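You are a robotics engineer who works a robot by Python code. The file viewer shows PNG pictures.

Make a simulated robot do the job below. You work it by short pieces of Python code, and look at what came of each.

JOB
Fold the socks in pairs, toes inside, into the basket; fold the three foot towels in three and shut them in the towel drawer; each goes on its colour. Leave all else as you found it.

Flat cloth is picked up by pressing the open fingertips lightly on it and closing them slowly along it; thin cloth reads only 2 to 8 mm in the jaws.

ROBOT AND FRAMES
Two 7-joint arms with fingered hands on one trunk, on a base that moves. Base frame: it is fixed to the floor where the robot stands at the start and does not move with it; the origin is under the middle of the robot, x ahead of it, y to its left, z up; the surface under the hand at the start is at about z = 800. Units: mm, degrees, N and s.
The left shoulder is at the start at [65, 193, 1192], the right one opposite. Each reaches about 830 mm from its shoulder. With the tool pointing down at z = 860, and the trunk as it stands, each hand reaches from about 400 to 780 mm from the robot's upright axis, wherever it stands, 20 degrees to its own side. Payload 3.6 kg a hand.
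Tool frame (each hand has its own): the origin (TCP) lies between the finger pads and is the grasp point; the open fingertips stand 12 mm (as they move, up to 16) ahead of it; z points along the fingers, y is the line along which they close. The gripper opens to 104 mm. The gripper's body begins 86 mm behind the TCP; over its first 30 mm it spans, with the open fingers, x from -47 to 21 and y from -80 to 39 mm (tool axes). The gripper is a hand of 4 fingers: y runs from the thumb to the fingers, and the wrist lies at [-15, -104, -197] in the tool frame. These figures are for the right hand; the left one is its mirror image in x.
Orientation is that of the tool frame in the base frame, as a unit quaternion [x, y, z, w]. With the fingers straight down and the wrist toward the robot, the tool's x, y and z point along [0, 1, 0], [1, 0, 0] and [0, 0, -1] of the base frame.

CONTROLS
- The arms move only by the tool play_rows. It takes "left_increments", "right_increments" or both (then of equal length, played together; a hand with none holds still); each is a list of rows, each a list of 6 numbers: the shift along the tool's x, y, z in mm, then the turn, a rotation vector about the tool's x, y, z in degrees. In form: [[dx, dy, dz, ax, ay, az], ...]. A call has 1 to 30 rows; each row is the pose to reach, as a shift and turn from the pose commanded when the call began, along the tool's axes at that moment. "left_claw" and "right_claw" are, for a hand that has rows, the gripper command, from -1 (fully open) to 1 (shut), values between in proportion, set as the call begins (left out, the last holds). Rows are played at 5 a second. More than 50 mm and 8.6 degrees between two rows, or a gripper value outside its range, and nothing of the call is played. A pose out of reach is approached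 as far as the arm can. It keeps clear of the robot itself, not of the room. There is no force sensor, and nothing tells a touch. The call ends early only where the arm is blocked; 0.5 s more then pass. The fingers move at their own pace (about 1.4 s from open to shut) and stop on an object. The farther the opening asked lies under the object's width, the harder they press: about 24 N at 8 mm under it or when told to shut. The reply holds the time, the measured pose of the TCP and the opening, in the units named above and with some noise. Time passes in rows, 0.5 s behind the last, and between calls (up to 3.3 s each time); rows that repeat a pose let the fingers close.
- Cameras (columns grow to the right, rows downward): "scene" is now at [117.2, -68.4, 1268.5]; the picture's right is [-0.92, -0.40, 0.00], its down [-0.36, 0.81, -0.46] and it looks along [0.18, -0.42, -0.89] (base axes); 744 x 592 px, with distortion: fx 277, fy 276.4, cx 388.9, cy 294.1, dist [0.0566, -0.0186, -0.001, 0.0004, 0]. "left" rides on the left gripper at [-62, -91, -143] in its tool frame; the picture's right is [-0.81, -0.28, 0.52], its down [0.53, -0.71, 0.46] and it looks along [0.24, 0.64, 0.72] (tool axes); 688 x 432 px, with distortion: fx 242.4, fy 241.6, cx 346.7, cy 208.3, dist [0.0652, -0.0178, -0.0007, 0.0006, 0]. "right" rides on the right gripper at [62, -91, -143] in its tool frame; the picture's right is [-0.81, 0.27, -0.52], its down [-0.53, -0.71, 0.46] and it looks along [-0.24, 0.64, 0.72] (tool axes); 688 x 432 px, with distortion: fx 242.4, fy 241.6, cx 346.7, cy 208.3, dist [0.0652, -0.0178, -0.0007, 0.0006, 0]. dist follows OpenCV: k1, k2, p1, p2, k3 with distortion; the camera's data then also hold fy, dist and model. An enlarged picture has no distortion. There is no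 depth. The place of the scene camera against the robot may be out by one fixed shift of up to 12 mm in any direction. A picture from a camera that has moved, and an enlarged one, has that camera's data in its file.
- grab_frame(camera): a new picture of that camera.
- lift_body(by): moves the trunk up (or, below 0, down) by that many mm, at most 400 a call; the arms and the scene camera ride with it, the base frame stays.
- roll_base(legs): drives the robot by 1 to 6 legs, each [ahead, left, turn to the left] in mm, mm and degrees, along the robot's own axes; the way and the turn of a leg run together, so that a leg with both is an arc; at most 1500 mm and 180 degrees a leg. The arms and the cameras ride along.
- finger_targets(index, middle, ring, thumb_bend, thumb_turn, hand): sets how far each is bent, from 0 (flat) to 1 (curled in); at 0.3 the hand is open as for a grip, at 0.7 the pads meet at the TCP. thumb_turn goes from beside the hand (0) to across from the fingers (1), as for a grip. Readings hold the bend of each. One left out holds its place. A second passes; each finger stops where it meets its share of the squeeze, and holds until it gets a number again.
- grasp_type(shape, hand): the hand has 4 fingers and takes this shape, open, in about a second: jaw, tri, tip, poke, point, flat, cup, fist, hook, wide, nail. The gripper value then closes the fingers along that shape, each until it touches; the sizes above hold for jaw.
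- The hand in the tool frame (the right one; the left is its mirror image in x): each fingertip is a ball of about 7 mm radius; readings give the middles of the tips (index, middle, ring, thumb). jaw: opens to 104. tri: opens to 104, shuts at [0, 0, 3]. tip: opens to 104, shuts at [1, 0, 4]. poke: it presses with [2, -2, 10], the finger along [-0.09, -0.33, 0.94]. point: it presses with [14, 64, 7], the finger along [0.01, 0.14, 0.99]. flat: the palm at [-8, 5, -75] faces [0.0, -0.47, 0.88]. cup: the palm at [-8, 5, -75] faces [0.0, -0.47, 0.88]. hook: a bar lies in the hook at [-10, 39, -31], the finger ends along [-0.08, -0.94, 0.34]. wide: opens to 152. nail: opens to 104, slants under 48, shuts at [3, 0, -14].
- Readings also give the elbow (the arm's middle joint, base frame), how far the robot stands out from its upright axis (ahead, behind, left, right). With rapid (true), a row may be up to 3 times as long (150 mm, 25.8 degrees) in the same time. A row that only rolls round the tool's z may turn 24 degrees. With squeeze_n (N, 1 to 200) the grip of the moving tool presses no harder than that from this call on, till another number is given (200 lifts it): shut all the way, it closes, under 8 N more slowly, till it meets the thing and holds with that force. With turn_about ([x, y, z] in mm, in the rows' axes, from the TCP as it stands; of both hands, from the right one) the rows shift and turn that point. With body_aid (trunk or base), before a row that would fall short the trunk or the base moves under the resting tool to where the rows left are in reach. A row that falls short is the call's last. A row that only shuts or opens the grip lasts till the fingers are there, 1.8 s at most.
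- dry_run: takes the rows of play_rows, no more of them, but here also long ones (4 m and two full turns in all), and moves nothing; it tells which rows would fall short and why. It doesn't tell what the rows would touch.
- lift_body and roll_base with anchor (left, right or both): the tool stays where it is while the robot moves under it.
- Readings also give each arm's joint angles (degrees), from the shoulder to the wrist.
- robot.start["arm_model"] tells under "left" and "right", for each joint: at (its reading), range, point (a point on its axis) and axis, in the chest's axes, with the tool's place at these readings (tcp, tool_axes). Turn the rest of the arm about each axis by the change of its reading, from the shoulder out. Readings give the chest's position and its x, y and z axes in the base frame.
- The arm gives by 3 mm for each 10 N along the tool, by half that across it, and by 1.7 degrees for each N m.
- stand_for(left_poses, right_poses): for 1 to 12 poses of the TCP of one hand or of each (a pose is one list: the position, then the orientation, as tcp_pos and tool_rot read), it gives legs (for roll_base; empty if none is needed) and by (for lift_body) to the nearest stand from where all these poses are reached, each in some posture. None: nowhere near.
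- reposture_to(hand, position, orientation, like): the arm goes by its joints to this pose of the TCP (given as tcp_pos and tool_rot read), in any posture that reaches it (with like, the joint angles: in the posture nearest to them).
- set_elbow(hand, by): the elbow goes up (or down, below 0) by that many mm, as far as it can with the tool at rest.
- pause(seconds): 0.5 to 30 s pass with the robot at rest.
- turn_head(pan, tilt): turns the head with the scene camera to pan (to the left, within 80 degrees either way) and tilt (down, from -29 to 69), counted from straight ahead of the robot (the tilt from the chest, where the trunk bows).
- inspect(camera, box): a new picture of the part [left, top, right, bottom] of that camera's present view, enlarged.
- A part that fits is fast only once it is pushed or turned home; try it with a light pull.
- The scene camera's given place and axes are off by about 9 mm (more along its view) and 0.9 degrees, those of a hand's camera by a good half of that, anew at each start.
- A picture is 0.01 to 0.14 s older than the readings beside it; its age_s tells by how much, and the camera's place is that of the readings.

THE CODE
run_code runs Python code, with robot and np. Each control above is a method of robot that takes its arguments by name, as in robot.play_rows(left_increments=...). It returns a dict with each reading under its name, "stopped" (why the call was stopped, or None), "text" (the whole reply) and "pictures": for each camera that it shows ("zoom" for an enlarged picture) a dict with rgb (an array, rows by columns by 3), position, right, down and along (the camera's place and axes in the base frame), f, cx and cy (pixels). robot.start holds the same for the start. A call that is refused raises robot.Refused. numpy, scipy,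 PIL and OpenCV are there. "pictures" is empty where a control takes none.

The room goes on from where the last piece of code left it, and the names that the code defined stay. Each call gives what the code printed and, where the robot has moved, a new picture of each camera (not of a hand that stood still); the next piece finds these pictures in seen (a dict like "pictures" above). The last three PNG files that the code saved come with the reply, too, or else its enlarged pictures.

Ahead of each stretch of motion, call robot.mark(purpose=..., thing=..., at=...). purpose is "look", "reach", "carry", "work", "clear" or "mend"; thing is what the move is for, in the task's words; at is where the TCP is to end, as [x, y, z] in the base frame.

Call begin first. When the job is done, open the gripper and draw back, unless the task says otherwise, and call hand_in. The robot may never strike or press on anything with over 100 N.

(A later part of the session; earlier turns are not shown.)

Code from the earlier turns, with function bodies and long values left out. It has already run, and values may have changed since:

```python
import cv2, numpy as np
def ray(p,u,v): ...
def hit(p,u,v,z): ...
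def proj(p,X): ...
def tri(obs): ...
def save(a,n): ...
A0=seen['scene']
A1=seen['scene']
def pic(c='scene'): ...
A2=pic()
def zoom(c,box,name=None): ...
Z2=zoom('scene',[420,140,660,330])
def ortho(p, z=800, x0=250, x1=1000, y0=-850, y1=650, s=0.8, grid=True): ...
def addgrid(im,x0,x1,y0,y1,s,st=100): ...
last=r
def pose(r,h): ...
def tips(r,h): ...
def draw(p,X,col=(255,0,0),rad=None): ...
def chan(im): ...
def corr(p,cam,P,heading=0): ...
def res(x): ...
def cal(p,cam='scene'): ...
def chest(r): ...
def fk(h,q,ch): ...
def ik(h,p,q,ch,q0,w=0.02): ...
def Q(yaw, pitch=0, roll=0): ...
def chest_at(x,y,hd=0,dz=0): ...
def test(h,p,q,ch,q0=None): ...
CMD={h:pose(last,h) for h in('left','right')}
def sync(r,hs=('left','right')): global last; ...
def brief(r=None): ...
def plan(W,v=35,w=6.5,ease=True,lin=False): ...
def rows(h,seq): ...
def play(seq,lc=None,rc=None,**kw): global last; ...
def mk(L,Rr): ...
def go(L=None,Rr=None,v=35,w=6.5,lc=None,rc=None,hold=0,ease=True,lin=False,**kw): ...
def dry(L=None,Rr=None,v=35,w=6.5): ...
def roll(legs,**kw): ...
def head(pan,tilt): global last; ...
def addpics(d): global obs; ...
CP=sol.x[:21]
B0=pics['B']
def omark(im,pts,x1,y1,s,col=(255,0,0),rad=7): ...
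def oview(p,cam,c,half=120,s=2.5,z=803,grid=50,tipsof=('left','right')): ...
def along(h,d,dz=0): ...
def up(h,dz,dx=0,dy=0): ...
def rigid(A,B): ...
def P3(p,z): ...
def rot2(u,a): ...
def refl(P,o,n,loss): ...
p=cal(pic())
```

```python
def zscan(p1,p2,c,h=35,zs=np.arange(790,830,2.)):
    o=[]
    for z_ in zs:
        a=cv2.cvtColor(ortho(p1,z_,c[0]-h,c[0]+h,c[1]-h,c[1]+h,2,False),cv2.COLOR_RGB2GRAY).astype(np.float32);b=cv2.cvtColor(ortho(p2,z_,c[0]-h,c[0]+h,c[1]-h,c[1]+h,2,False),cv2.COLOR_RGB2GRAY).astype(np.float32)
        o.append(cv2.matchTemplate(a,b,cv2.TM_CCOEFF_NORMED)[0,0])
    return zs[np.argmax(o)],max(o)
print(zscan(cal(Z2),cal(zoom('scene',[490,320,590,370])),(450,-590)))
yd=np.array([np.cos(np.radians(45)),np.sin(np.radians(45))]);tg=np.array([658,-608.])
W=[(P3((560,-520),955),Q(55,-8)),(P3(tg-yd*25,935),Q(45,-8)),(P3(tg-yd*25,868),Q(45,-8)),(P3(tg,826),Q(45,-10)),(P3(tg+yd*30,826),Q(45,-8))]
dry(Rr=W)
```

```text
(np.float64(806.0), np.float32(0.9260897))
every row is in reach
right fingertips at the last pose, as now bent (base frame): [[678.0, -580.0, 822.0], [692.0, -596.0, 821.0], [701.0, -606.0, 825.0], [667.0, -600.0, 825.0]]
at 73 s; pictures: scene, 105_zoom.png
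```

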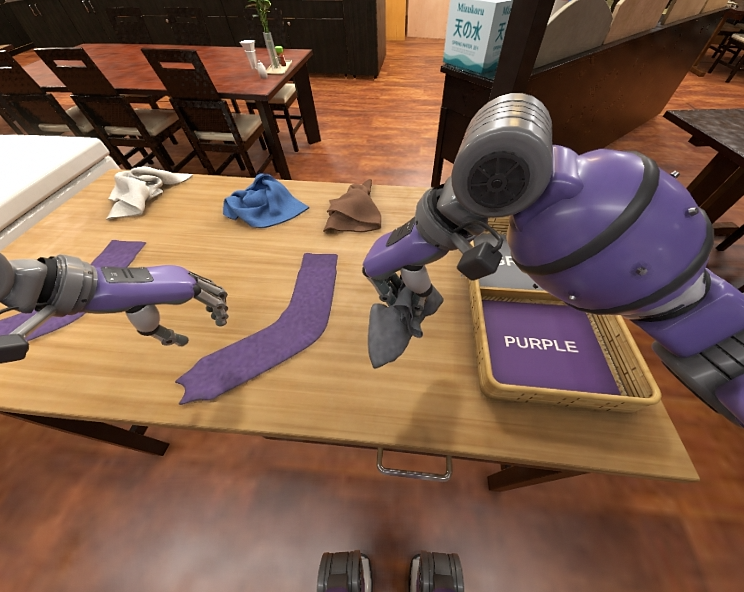

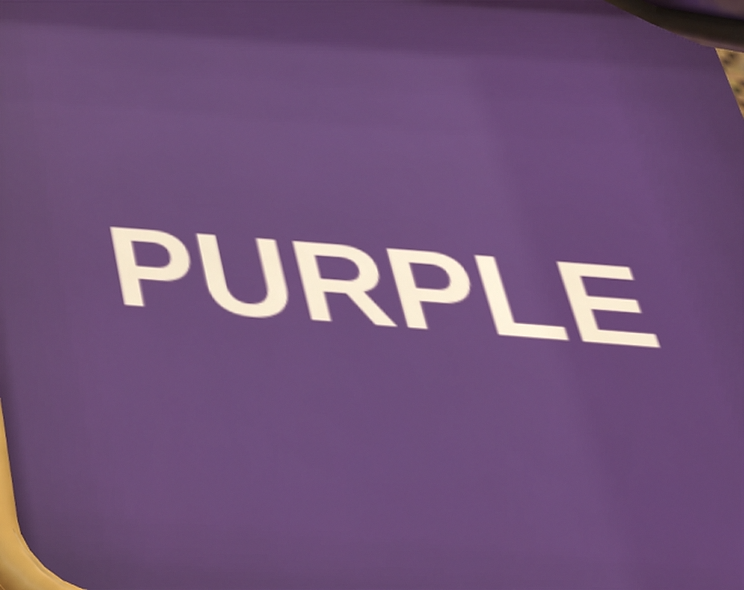

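```python
go(Rr=W[:4],v=[35,35,22,12])
brief()
b=zoom('right',[180,130,460,410])
robot.mark(purpose="clear", thing="folded grey pair", at=[640,-590,930])
go(Rr=[(P3(tg+yd*26,826),Q(45,-7))],v=7,ease=False,rc=-0.25,hold=1)
go(Rr=[(P3(tg+yd*26,860),Q(45,-3)),(P3(tg+yd*10,930),Q(45,0))],v=[15,30])
brief()
b=zoom('right',[180,130,460,410]);z=zoom('scene',[460,200,600,310])
```

```text
t 77.2 stopped None base [10.3, -321.8, 0.9] chest [59.0, -320.2, 1200.7]
  left [418.  -20.6 900. ] off [-2.  -0.6  0. ] rot 0.3 gap 38.0 elbow [82.4, 157.8, 1058.4] q [20, 65, 4, 120, 80, -65, -23]
  right [ 659.6 -609.6  828. ] off [ 1.6 -1.6  2. ] rot 0.3 gap 0.0 elbow [332.4, -646.8, 1063.3] q [84, 30, -38, 41, 67, -71, -48]
t 80.4 stopped None base [10.3, -321.7, 0.9] chest [59.6, -319.8, 1200.3]
  left [418.5 -20.7 899.8] off [-1.5 -0.7 -0.2] rot 0.3 gap 38.0 elbow [84.3, 156.3, 1056.8] q [20, 65, 4, 119, 80, -65, -23]
  right [ 665.6 -602.6  931.5] off [ 0.5 -1.7  1.5] rot 0.3 gap 65.2 elbow [316.6, -685.0, 1083.9] q [85, 38, -34, 58, 74, -75, -41]
at 80 s; pictures: scene, right, 109_zoom.png, 112_zoom.png, 113_zoom.png
```

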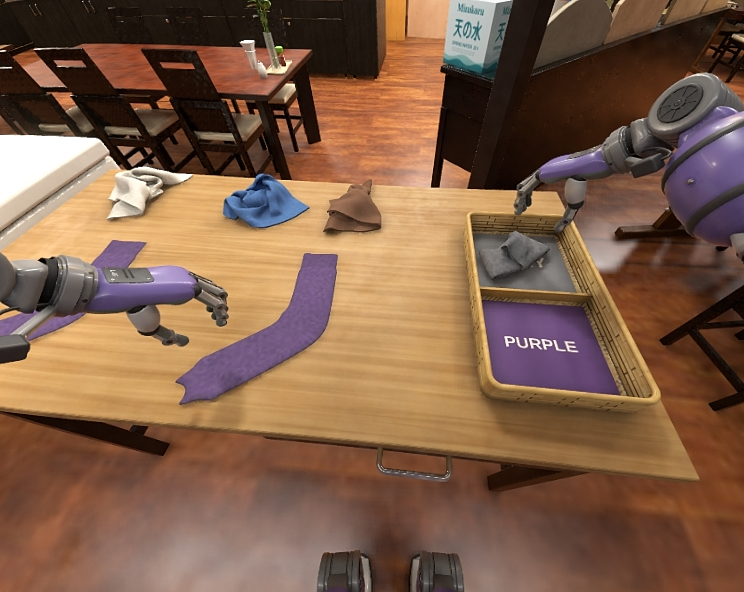

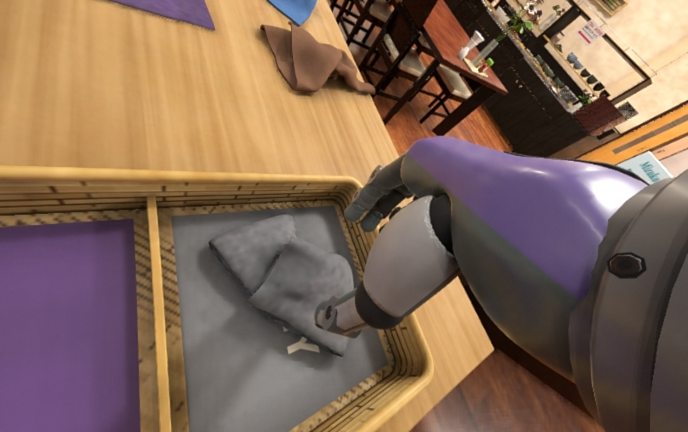

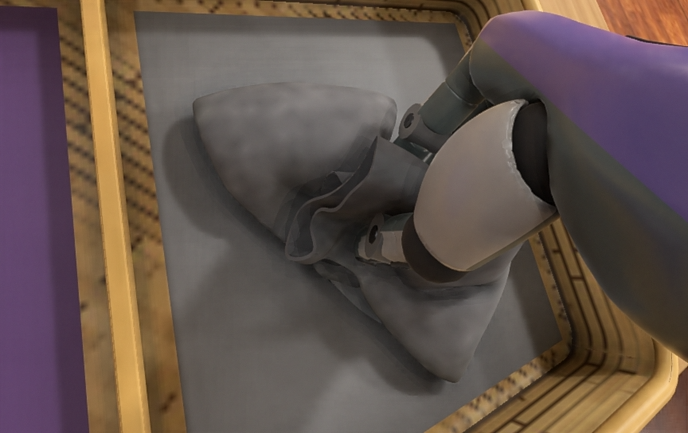

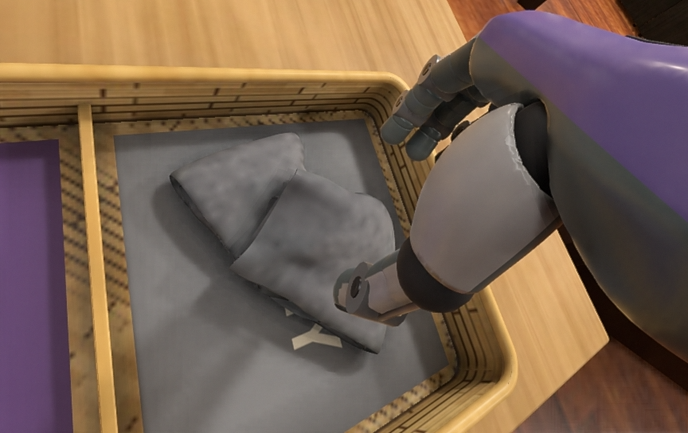

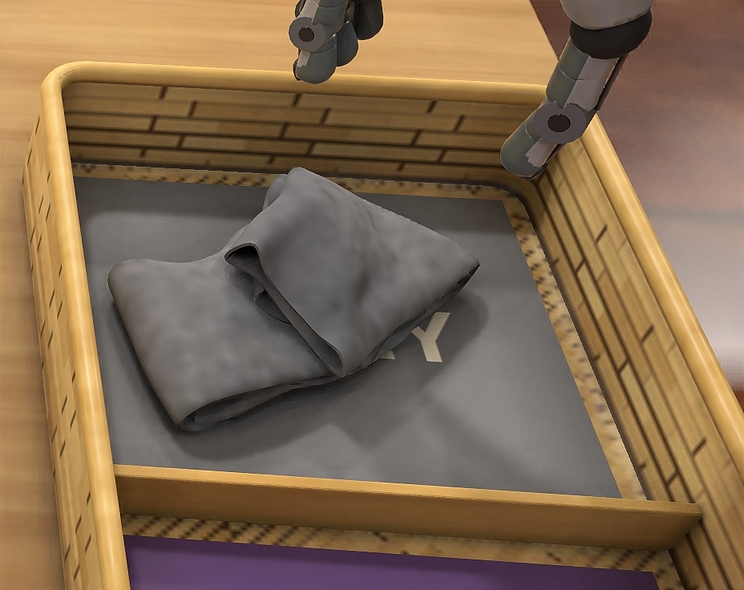

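```python
cB,cA1,cA0=cal(B0),cal(A1),cal(A0)
cB=corr(B0,'scene',CP,0);cA1=corr(A1,'scene',CP,0);cA0=corr(A0,'scene',CP,0)
print(tri([(cB,133,265),(cA1,390,217),(cA0,87,350)]),tri([(cB,232,147),(cA1,494,177),(cA0,215,250)]))
print(hit(cA1,283,141,850))
save(np.hstack([ortho(cB,803,330,760,260,580,2,50),ortho(cB,803,330,760,-230,90,2,50)]),'o1.png')
```

```text
(array([652.273, 682.985, 839.382]), [14.411617184090346, 8.699290174280952, 9.292163870281982]) (array([1182.107,  668.195,  833.177]), [3.3426073621471986, 4.010918923733429, 0.6706647996807398])
[ 716.89  1564.805  850.   ]
at 80 s; pictures: o1.png
```

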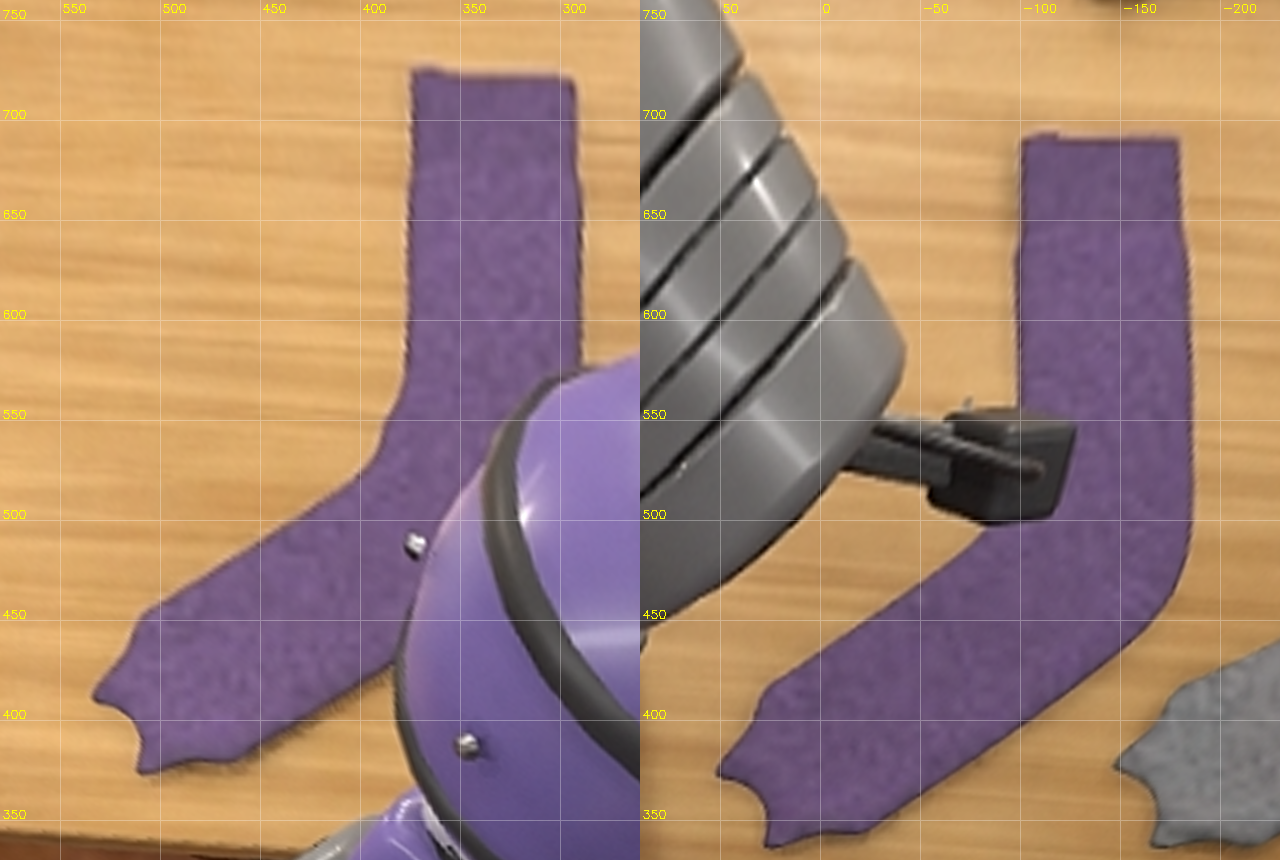

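```python
robot.mark(purpose="reach", thing="left purple sock", at=[424,469,813])
roll([[58,696,-1]])
go([((440,560,885),Q(-52)),((423,468,845),Q(-59))],[((715,220,905),Q(22,-2)),((705,338,845),Q(-1.5,-2))],v=[40,35],w=8,lc=0.0,rc=0.2)
brief()
save(np.hstack([oview(pic('left'),'left',(420,470)),oview(pic('right'),'right',(690,335))]),'o1.png')
```

```text
t 89.0 stopped None base [66.8, 368.0, -0.6] chest [114.4, 371.5, 1200.3]
  left [422.3 465.4 845.6] off [-0.7 -2.6  0.6] rot 0.4 gap 49.6 elbow [192.7, 768.5, 962.9] q [34, 44, -29, 134, 50, -74, -6]
  right [704.8 337.7 844. ] off [-0.2 -0.3 -1. ] rot 0.2 gap 40.6 elbow [381.9, 145.5, 1010.7] q [77, 10, -50, 72, 18, -76, 45]
at 89 s; pictures: scene, right, left, o1.png
```

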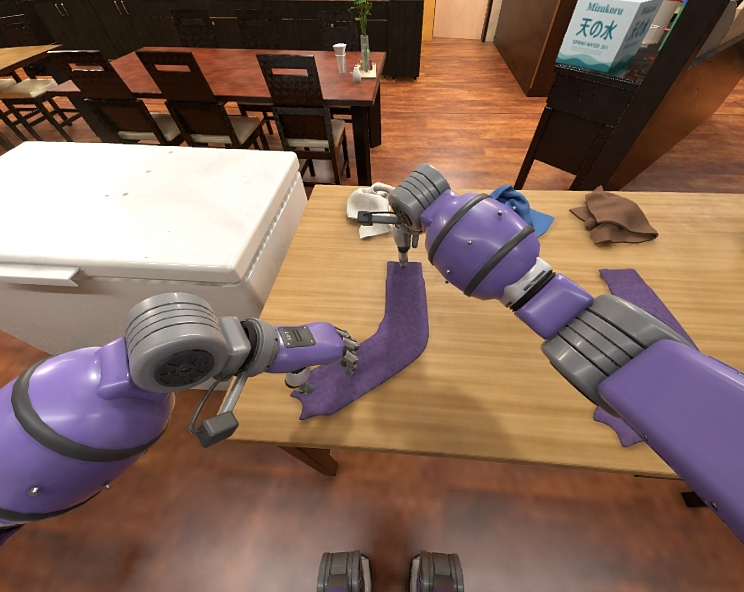

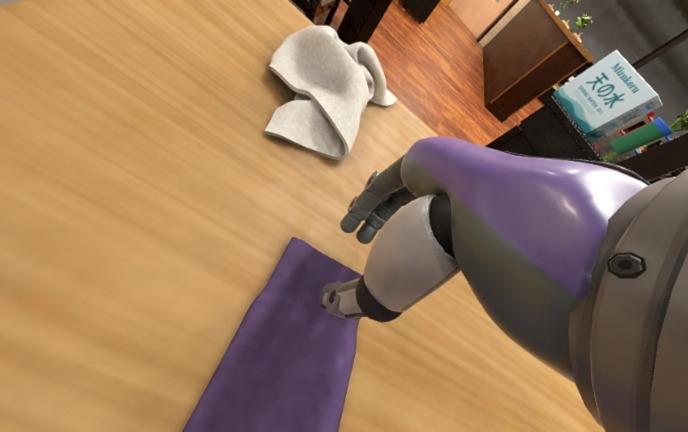

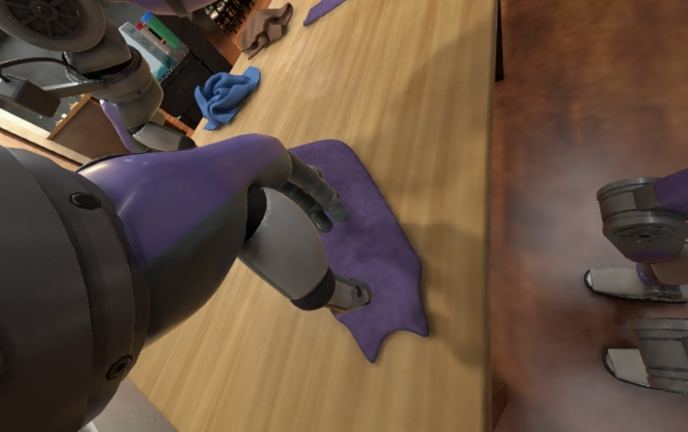

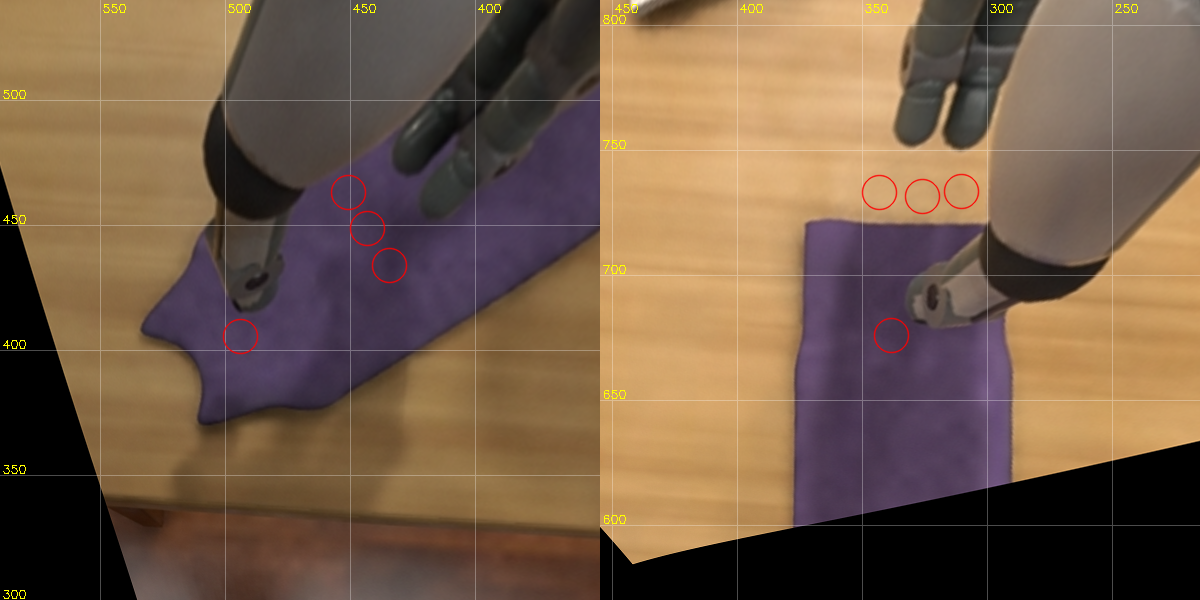

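```python
go([((422,471,824),None),((422,471,812),None)],[((704,338,824),Q(-1.5,-1)),((704,338,812),None)],v=[18,7])
brief();print(tips(last,'right'))
go([(along('left',5,-1.5),None),(along('left',25,-1.5),None)],[(along('right',-5,-0.5),None),(along('right',-20,-0.5),None)],v=7,ease=False,lc=1,rc=1,hold=3,squeeze_n=24)
brief();print(tips(last,'right'),tips(last,'left'))
gl,gr=pose(last,'left')[0][:2],pose(last,'right')[0][:2]
a=zoom('left',[280,180,440,340]);b=zoom('right',[270,190,410,330])
```

```text
t 90.2 stopped None base [66.8, 368.0, -0.6] chest [115.5, 371.1, 1202.5]
  left [422.6 470.2 812.6] off [ 0.6 -0.8  0.6] rot 0.3 gap 49.6 elbow [178.7, 766.5, 956.8] q [30, 43, -30, 130, 47, -68, -11]
  right [703.3 339.3 813. ] off [-0.7  1.3  1. ] rot 0.4 gap 40.6 elbow [376.9, 147.0, 996.3] q [74, 9, -51, 70, 16, -71, 46]
[[731.487 344.909 808.236]
 [730.059 327.635 809.055]
 [732.004 311.964 812.037]
 [674.369 339.951 810.511]]
t 92.1 stopped None base [66.8, 368.0, -0.6] chest [115.1, 371.0, 1202.4]
  left [435.3 449.4 814.6] off [ 0.4 -0.2  4.1] rot 0.3 gap 5.5 elbow [195.1, 745.4, 944.2] q [34, 39, -32, 128, 45, -71, -10]
  right [684.5 338.5 814.8] off [ 0.5 -0.   3.3] rot 0.4 gap 0.1 elbow [364.5, 138.5, 989.3] q [71, 11, -51, 76, 14, -74, 48]
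[[691.689 344.43  809.033]
 [686.903 327.36  808.9  ]
 [685.302 310.772 813.726]
 [674.249 338.811 810.946]] [[433.459 439.726 810.918]
 [449.292 447.371 810.511]
 [461.937 457.182 814.399]
 [428.632 459.968 811.376]]
at 92 s; pictures: scene, right, left, 122_zoom.png, 123_zoom.png
```

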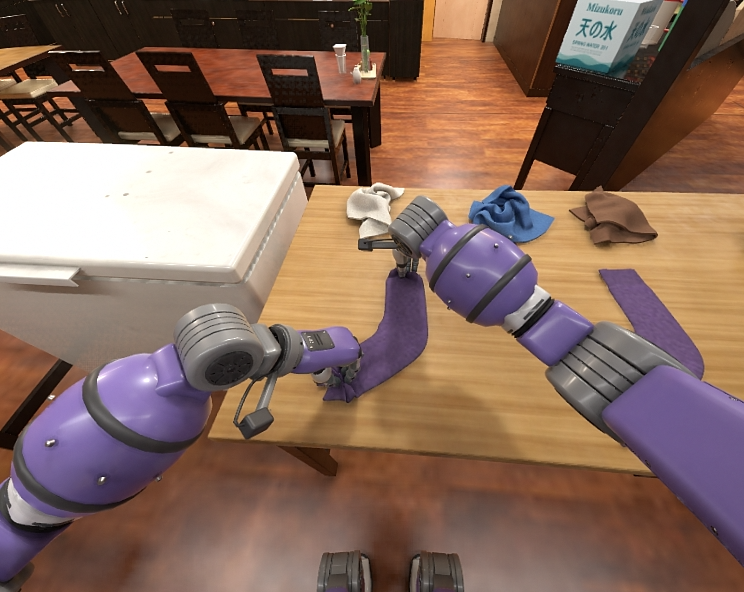

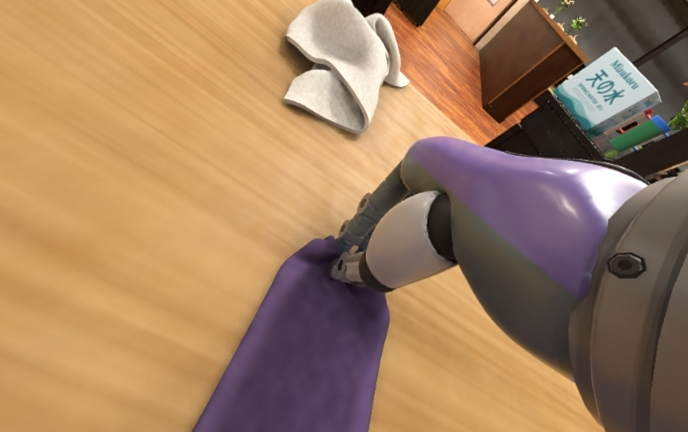

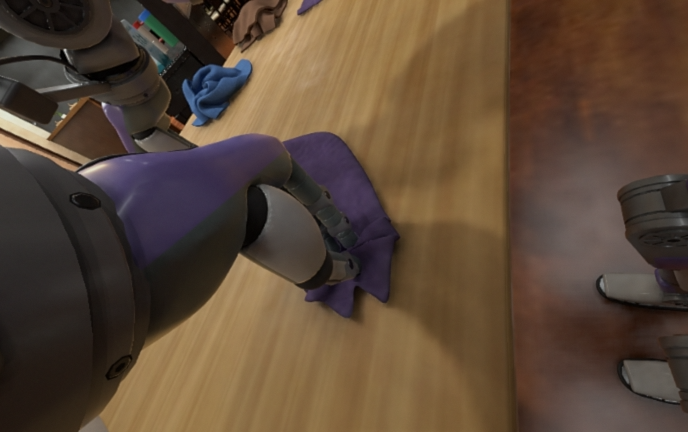

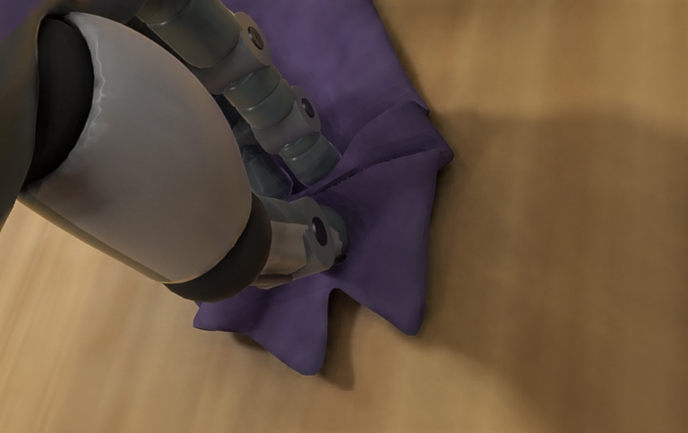

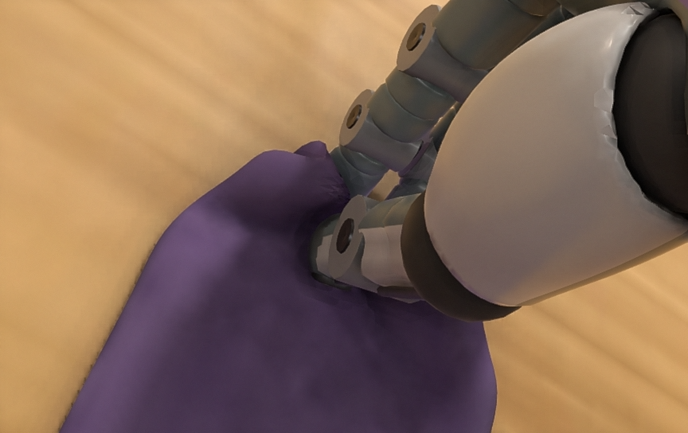

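```python
robot.mark(purpose="carry", thing="left purple sock", at=[405,-30,819])
go([up('left',20),up('left',125,-12,-8)],[up('right',20),up('right',125,-14,-6)],v=[10,25])
brief()
z=zoom('scene',[300,220,460,380]);b=zoom('right',[250,190,420,350])
```

```text
t 94.3 stopped None base [66.8, 368.0, -0.6] chest [116.0, 371.2, 1202.1]
  left [423.  439.5 935.9] off [ 0.1 -2.1  0.4] rot 0.5 gap 0.2 elbow [262.2, 738.1, 967.5] q [49, 37, -29, 141, 56, -92, 5]
  right [671.2 332.1 938.6] off [ 1.2 -0.4  2.1] rot 0.3 gap 0.1 elbow [387.4, 122.2, 1023.0] q [79, 14, -46, 91, 21, -93, 46]
at 94 s; pictures: scene, right, left, 126_zoom.png, 127_zoom.png
```

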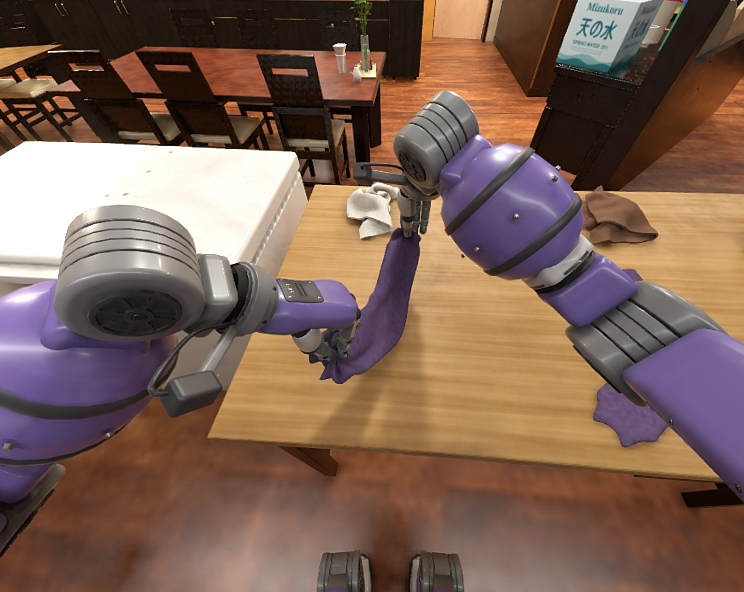

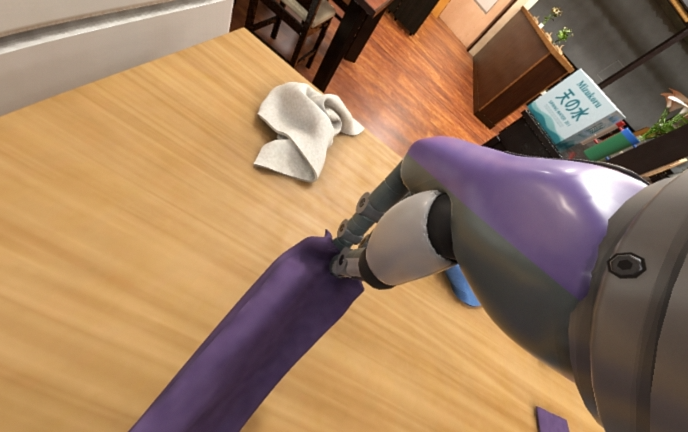

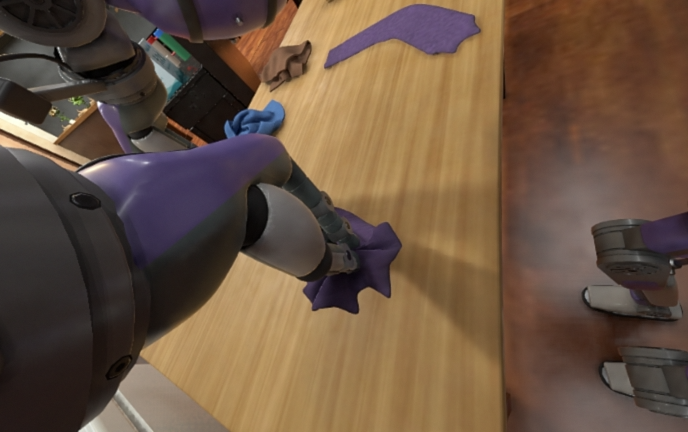

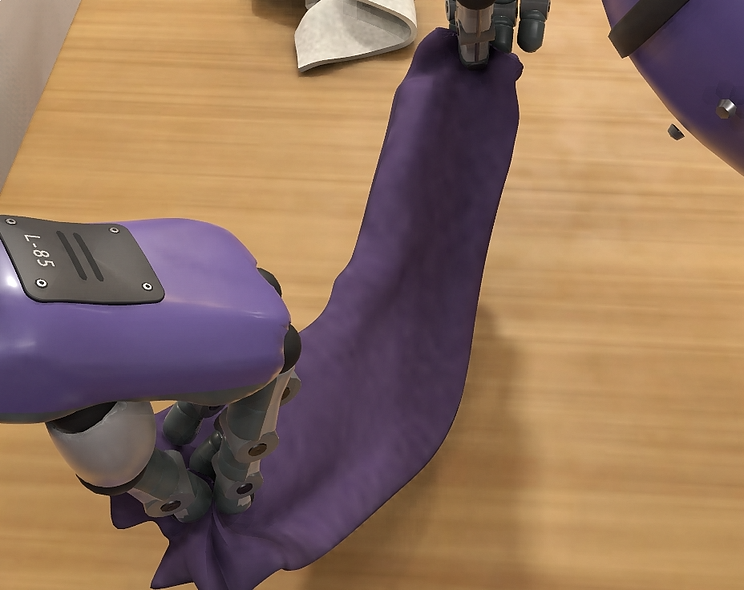

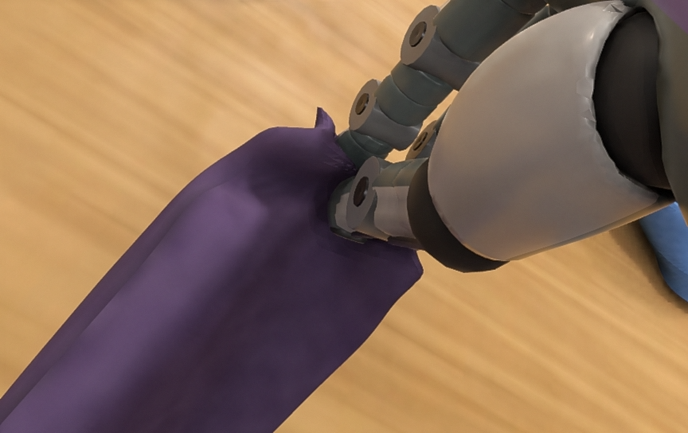

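```python
fP,thP,e=rigid([(725,374),(720,293),(411,533),(374,511)],[(691,-101),(690,-179),(374,52),(337,27)])
pl,pr_=fP(gl),fP(gr);print(thP,e,pl,pr_)
roll([[-38,-488,0.6]])
n=np.array([-.53,-.85])
go([(P3(pl+n*45,893),Q(-59+thP)),(P3(pl+n*25,852),Q(-59+thP,-8)),(P3(pl+n*4,826),Q(-59+thP,-10)),(P3(pl,818),Q(-59+thP))],
   [(P3(pr_+n*45,893),Q(-1.5+thP,12)),(P3(pr_+n*25+[8,0],852),Q(-1.5+thP,24)),(P3(pr_+n*4+[5,0],826),Q(-1.5+thP,22)),(P3(pr_,817),Q(-1.5+thP,2))],v=[25,15,12,8])
brief()
save(oview(pic(),'scene',(520,-70),(200,200),2.2),'o1.png');b=zoom('right',[250,160,420,350])
```

```text
1.5901041986744415 [1.909 1.658 1.164 0.914] [400.246 -31.999] [ 652.428 -135.942]
t 102.7 stopped None base [22.5, -115.3, -0.7] chest [71.6, -115.2, 1200.8]
  left [400.5 -33.2 818.1] off [ 0.3 -1.2  0.1] rot 0.5 gap 0.2 elbow [160.9, 267.2, 953.5] q [36, 41, -34, 128, 46, -70, -7]
  right [ 652.  -133.5  818. ] off [-0.4  2.4  1. ] rot 0.3 gap 0.1 elbow [323.7, -335.1, 985.6] q [72, 9, -51, 75, 12, -71, 47]
at 103 s; pictures: scene, right, left, o1.png
```

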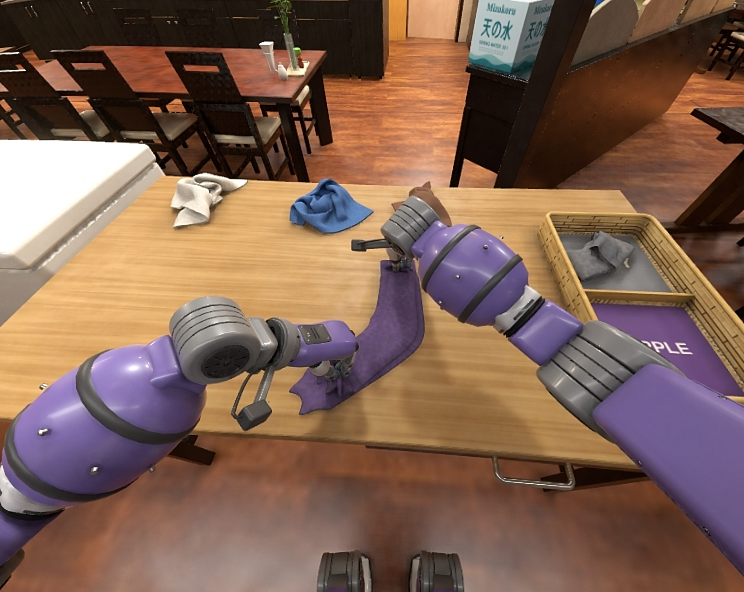

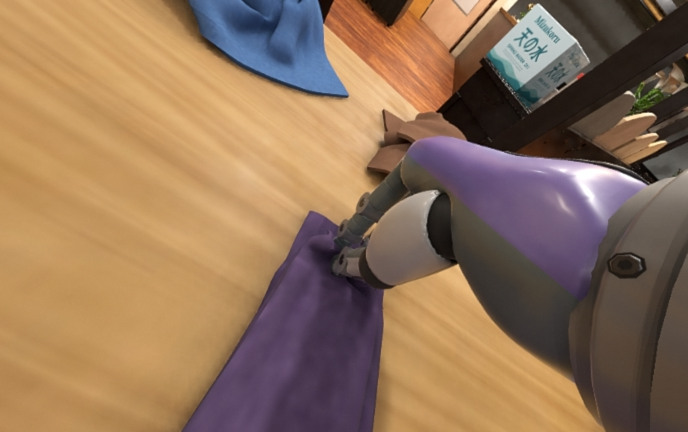

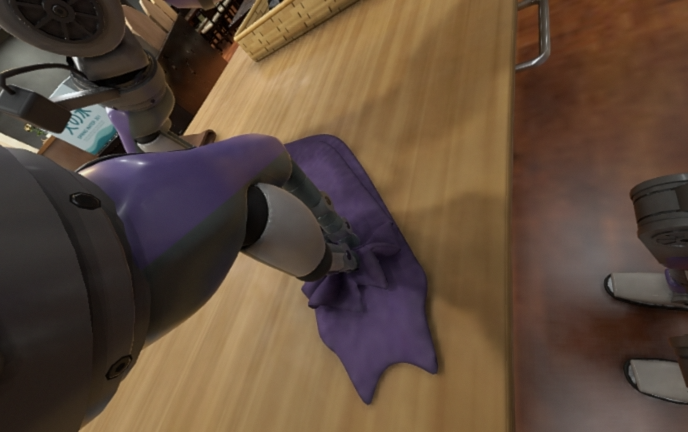

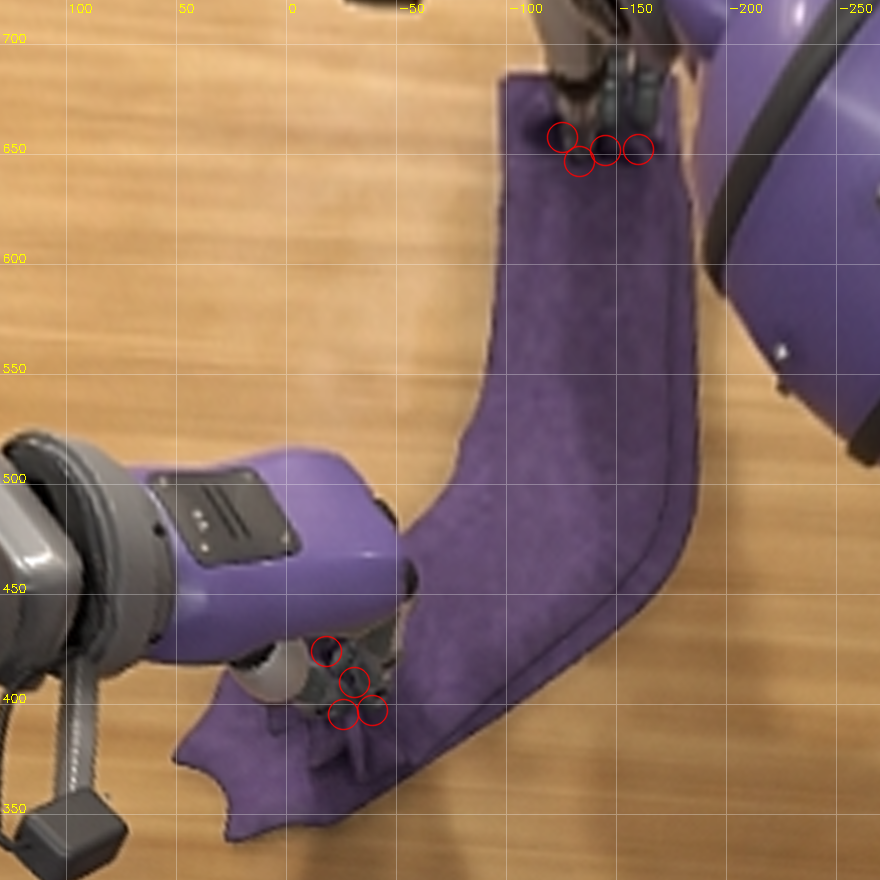

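```python
robot.mark(purpose="clear", thing="purple sock", at=[387,-10,860])
go([(along('left',-25,-1.5),None)],[(along('right',21,-1),Q(0,0))],v=9,ease=False,lc=0,rc=0.15,hold=1)
go([up('left',35)],[up('right',35)],v=20)
a=zoom('left',[260,170,480,430]);b=zoom('right',[240,140,420,330]);z=zoom('scene',[270,235,460,425])
save(np.hstack([oview(z,'scene',(515,-65),(190,140),2.4,z=806),oview(b,'right',(650,-140),(76,76),6,z=806)]),'o1.png');save(a['rgb'],'z.png')
```

```text
at 105 s; pictures: scene, right, left, o1.png, z.png
```

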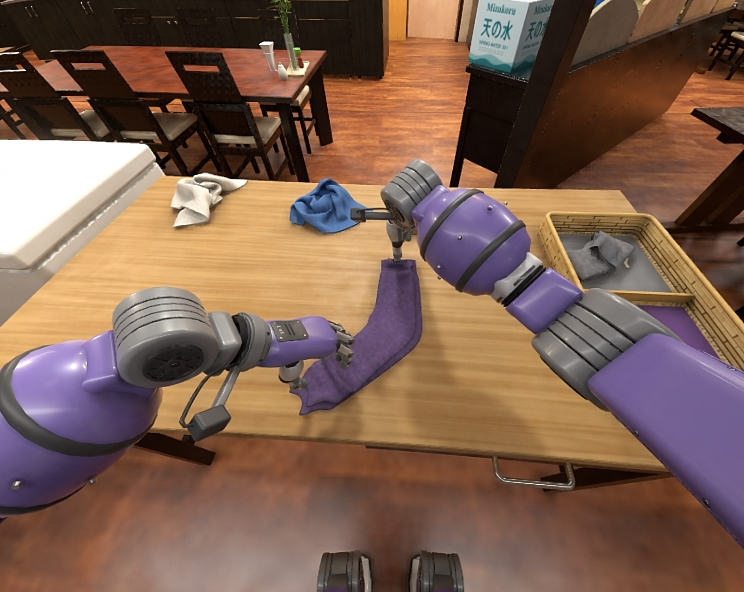

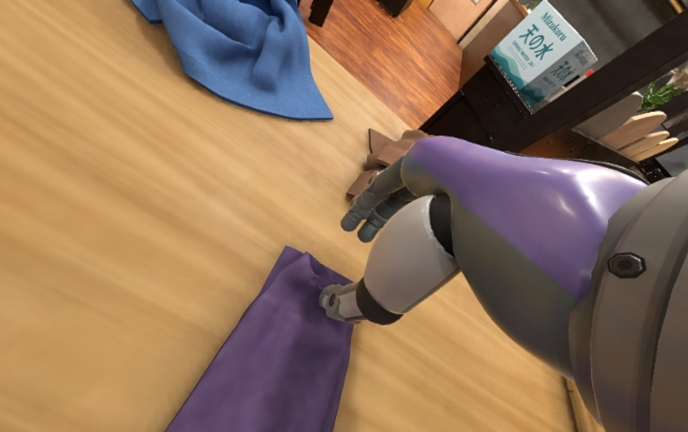

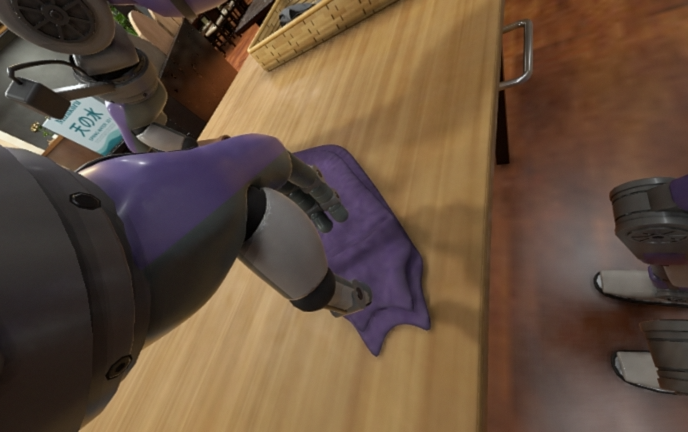

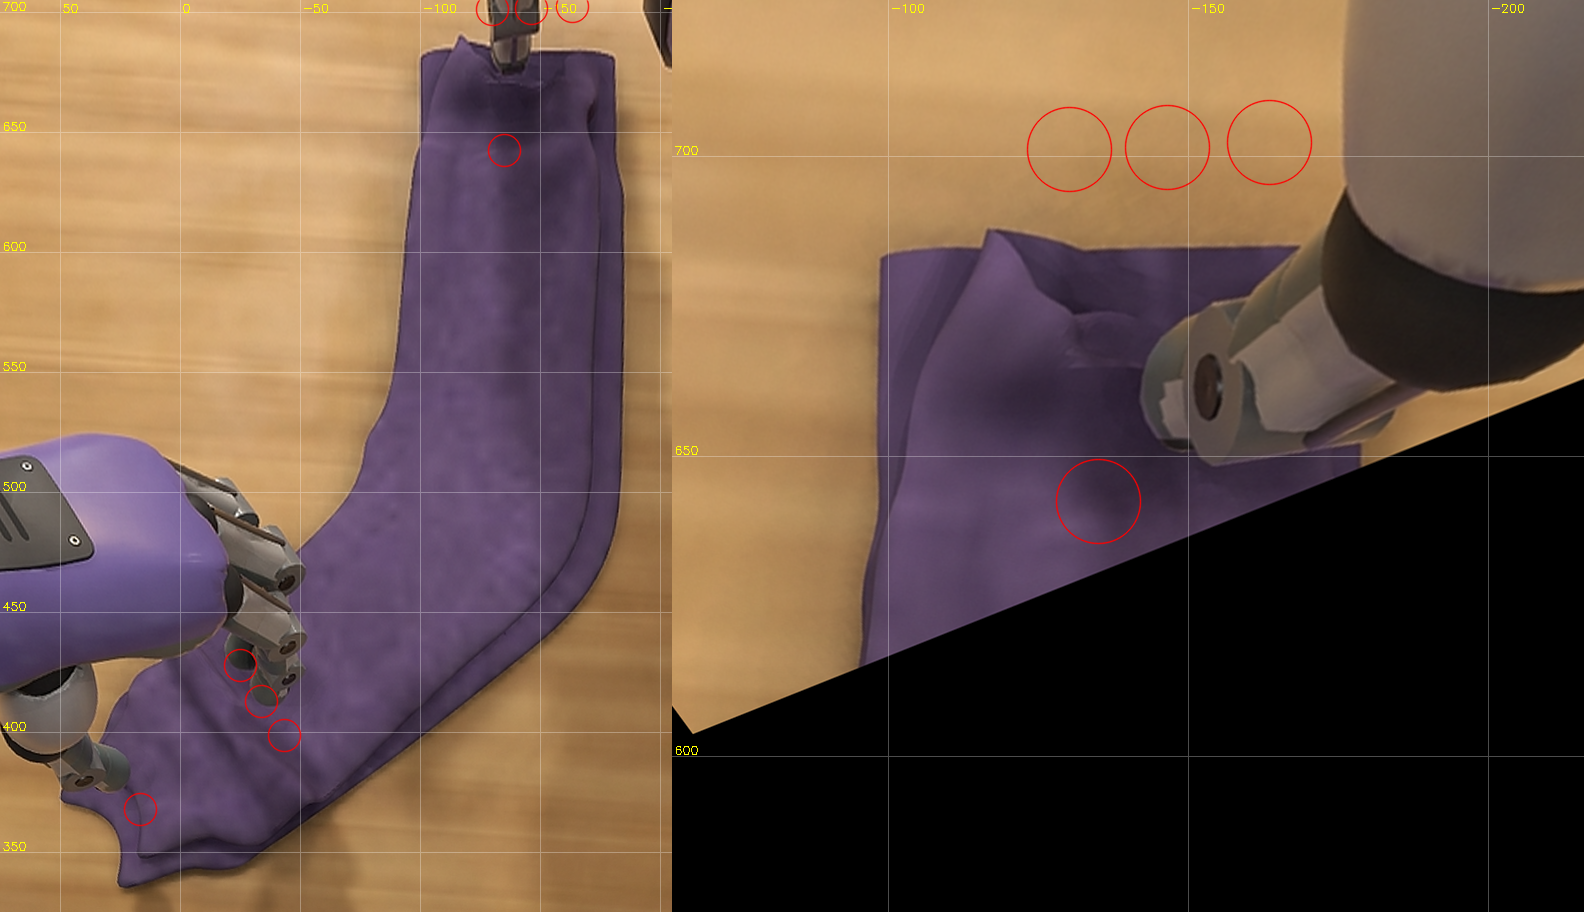

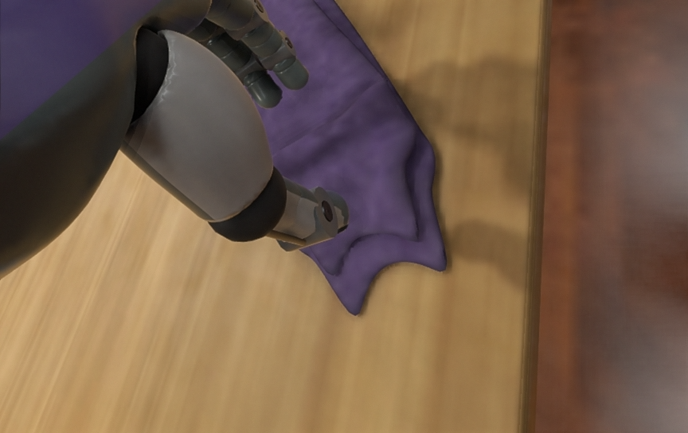

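```python
robot.mark(purpose="reach", thing="toes of the purple socks", at=[374,10.5,812])
go([((377,7,836),Q(-55,6)),((374,10.5,820),None)],[((665,-220,885),Q(3)),((655,-300,905),Q(8))],v=[40,40],lin=True)
go([((374,10.5,812),None)],v=6)
print(tips(last,'left'))
go([(along('left',26,0.8),None)],v=7,ease=False,lc=1,hold=3,squeeze_n=24)
brief();print(tips(last,'left'))
a=zoom('left',[280,180,440,340])
```

```text
[[388.106 -23.061 814.642]
 [401.681 -12.635 815.274]
 [415.792  -2.804 819.81 ]
 [354.531  35.634 808.655]]
t 109.2 stopped None base [22.5, -115.3, -0.7] chest [72.4, -115.8, 1199.9]
  left [388.8 -10.9 814.1] off [-0.1 -0.1  1.3] rot 0.1 gap 11.1 elbow [118.6, 296.6, 971.1] q [26, 47, -28, 130, 48, -58, -9]
  right [ 655.9 -300.3  905.9] off [ 0.9 -0.3  0.9] rot 0.3 gap 44.3 elbow [306.9, -461.5, 1027.5] q [75, 32, -40, 87, 38, -75, 24]
[[389.355 -23.033 810.128]
 [404.518 -14.008 811.286]
 [417.927  -3.699 814.844]
 [377.801   5.023 807.775]]
at 109 s; pictures: scene, right, left, 143_zoom.png
```

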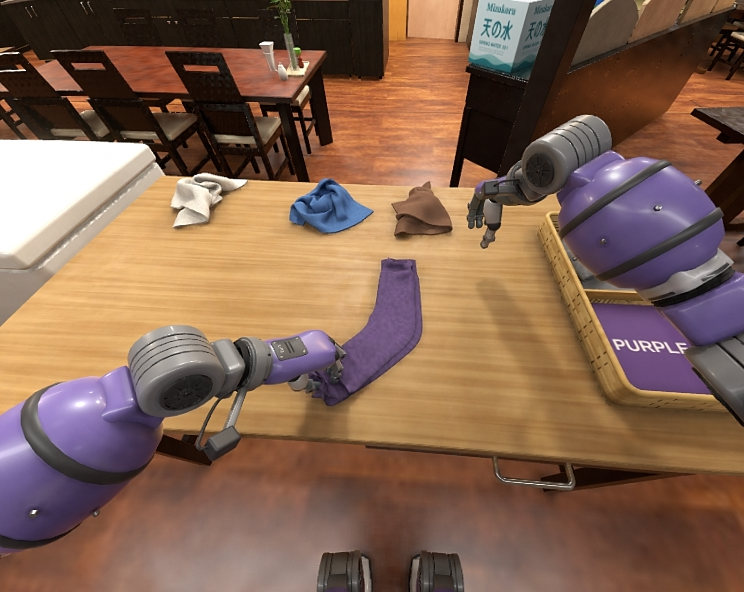

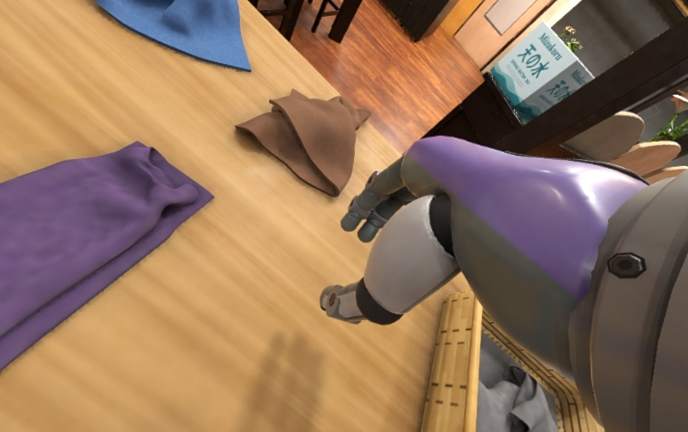

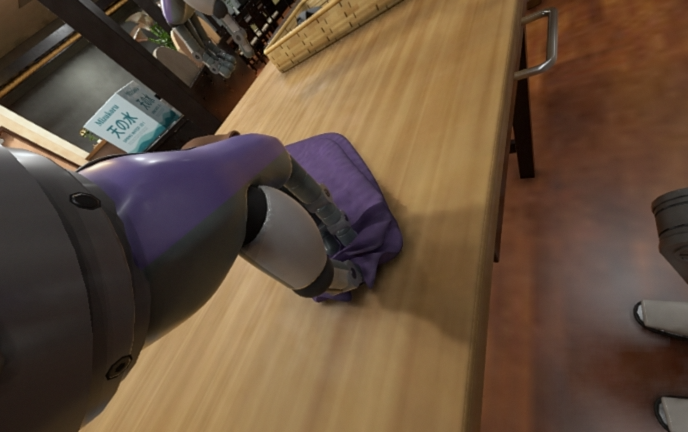

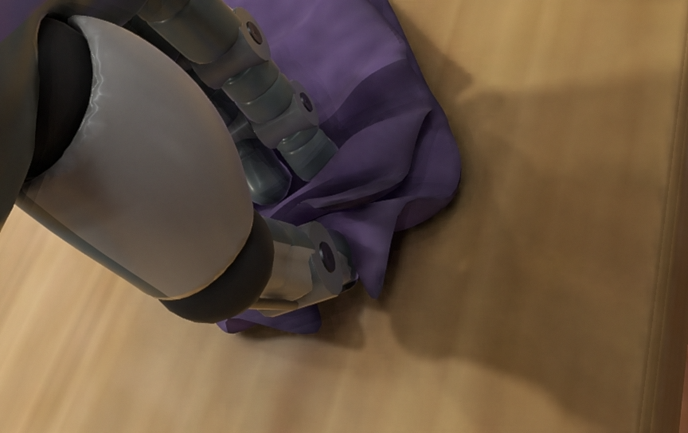

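```python
robot.mark(purpose="work", thing="fold the purple toes in", at=[489,-126,827])
g=np.array([389,-11.]);n1=np.array([np.cos(np.radians(-49.5)),np.sin(np.radians(-49.5))])
go([(P3(g,815),None)],v=2,ease=False,lc=1,hold=1)
print(last['left_finger_gap'])
go([(P3(g+n1*10,835),Q(-54,5)),(P3(g+n1*36,863),Q(-52,3)),(P3(g+n1*78,876),Q(-49,0))],v=[14,20,20])
brief()
z=zoom('scene',[280,235,470,420])
```

```text
0.1
t 112.3 stopped None base [22.5, -115.3, -0.7] chest [72.5, -115.8, 1200.1]
  left [439.4 -71.9 876.1] off [-0.3 -1.6  0.1] rot 0.4 gap 0.1 elbow [221.8, 220.9, 945.0] q [48, 30, -36, 128, 40, -84, 6]
  right [ 655.5 -299.   905.6] off [0.5 1.  0.6] rot 0.3 gap 44.3 elbow [309.9, -459.6, 1028.8] q [75, 32, -40, 87, 38, -75, 24]
at 112 s; pictures: scene, left, 147_zoom.png
```

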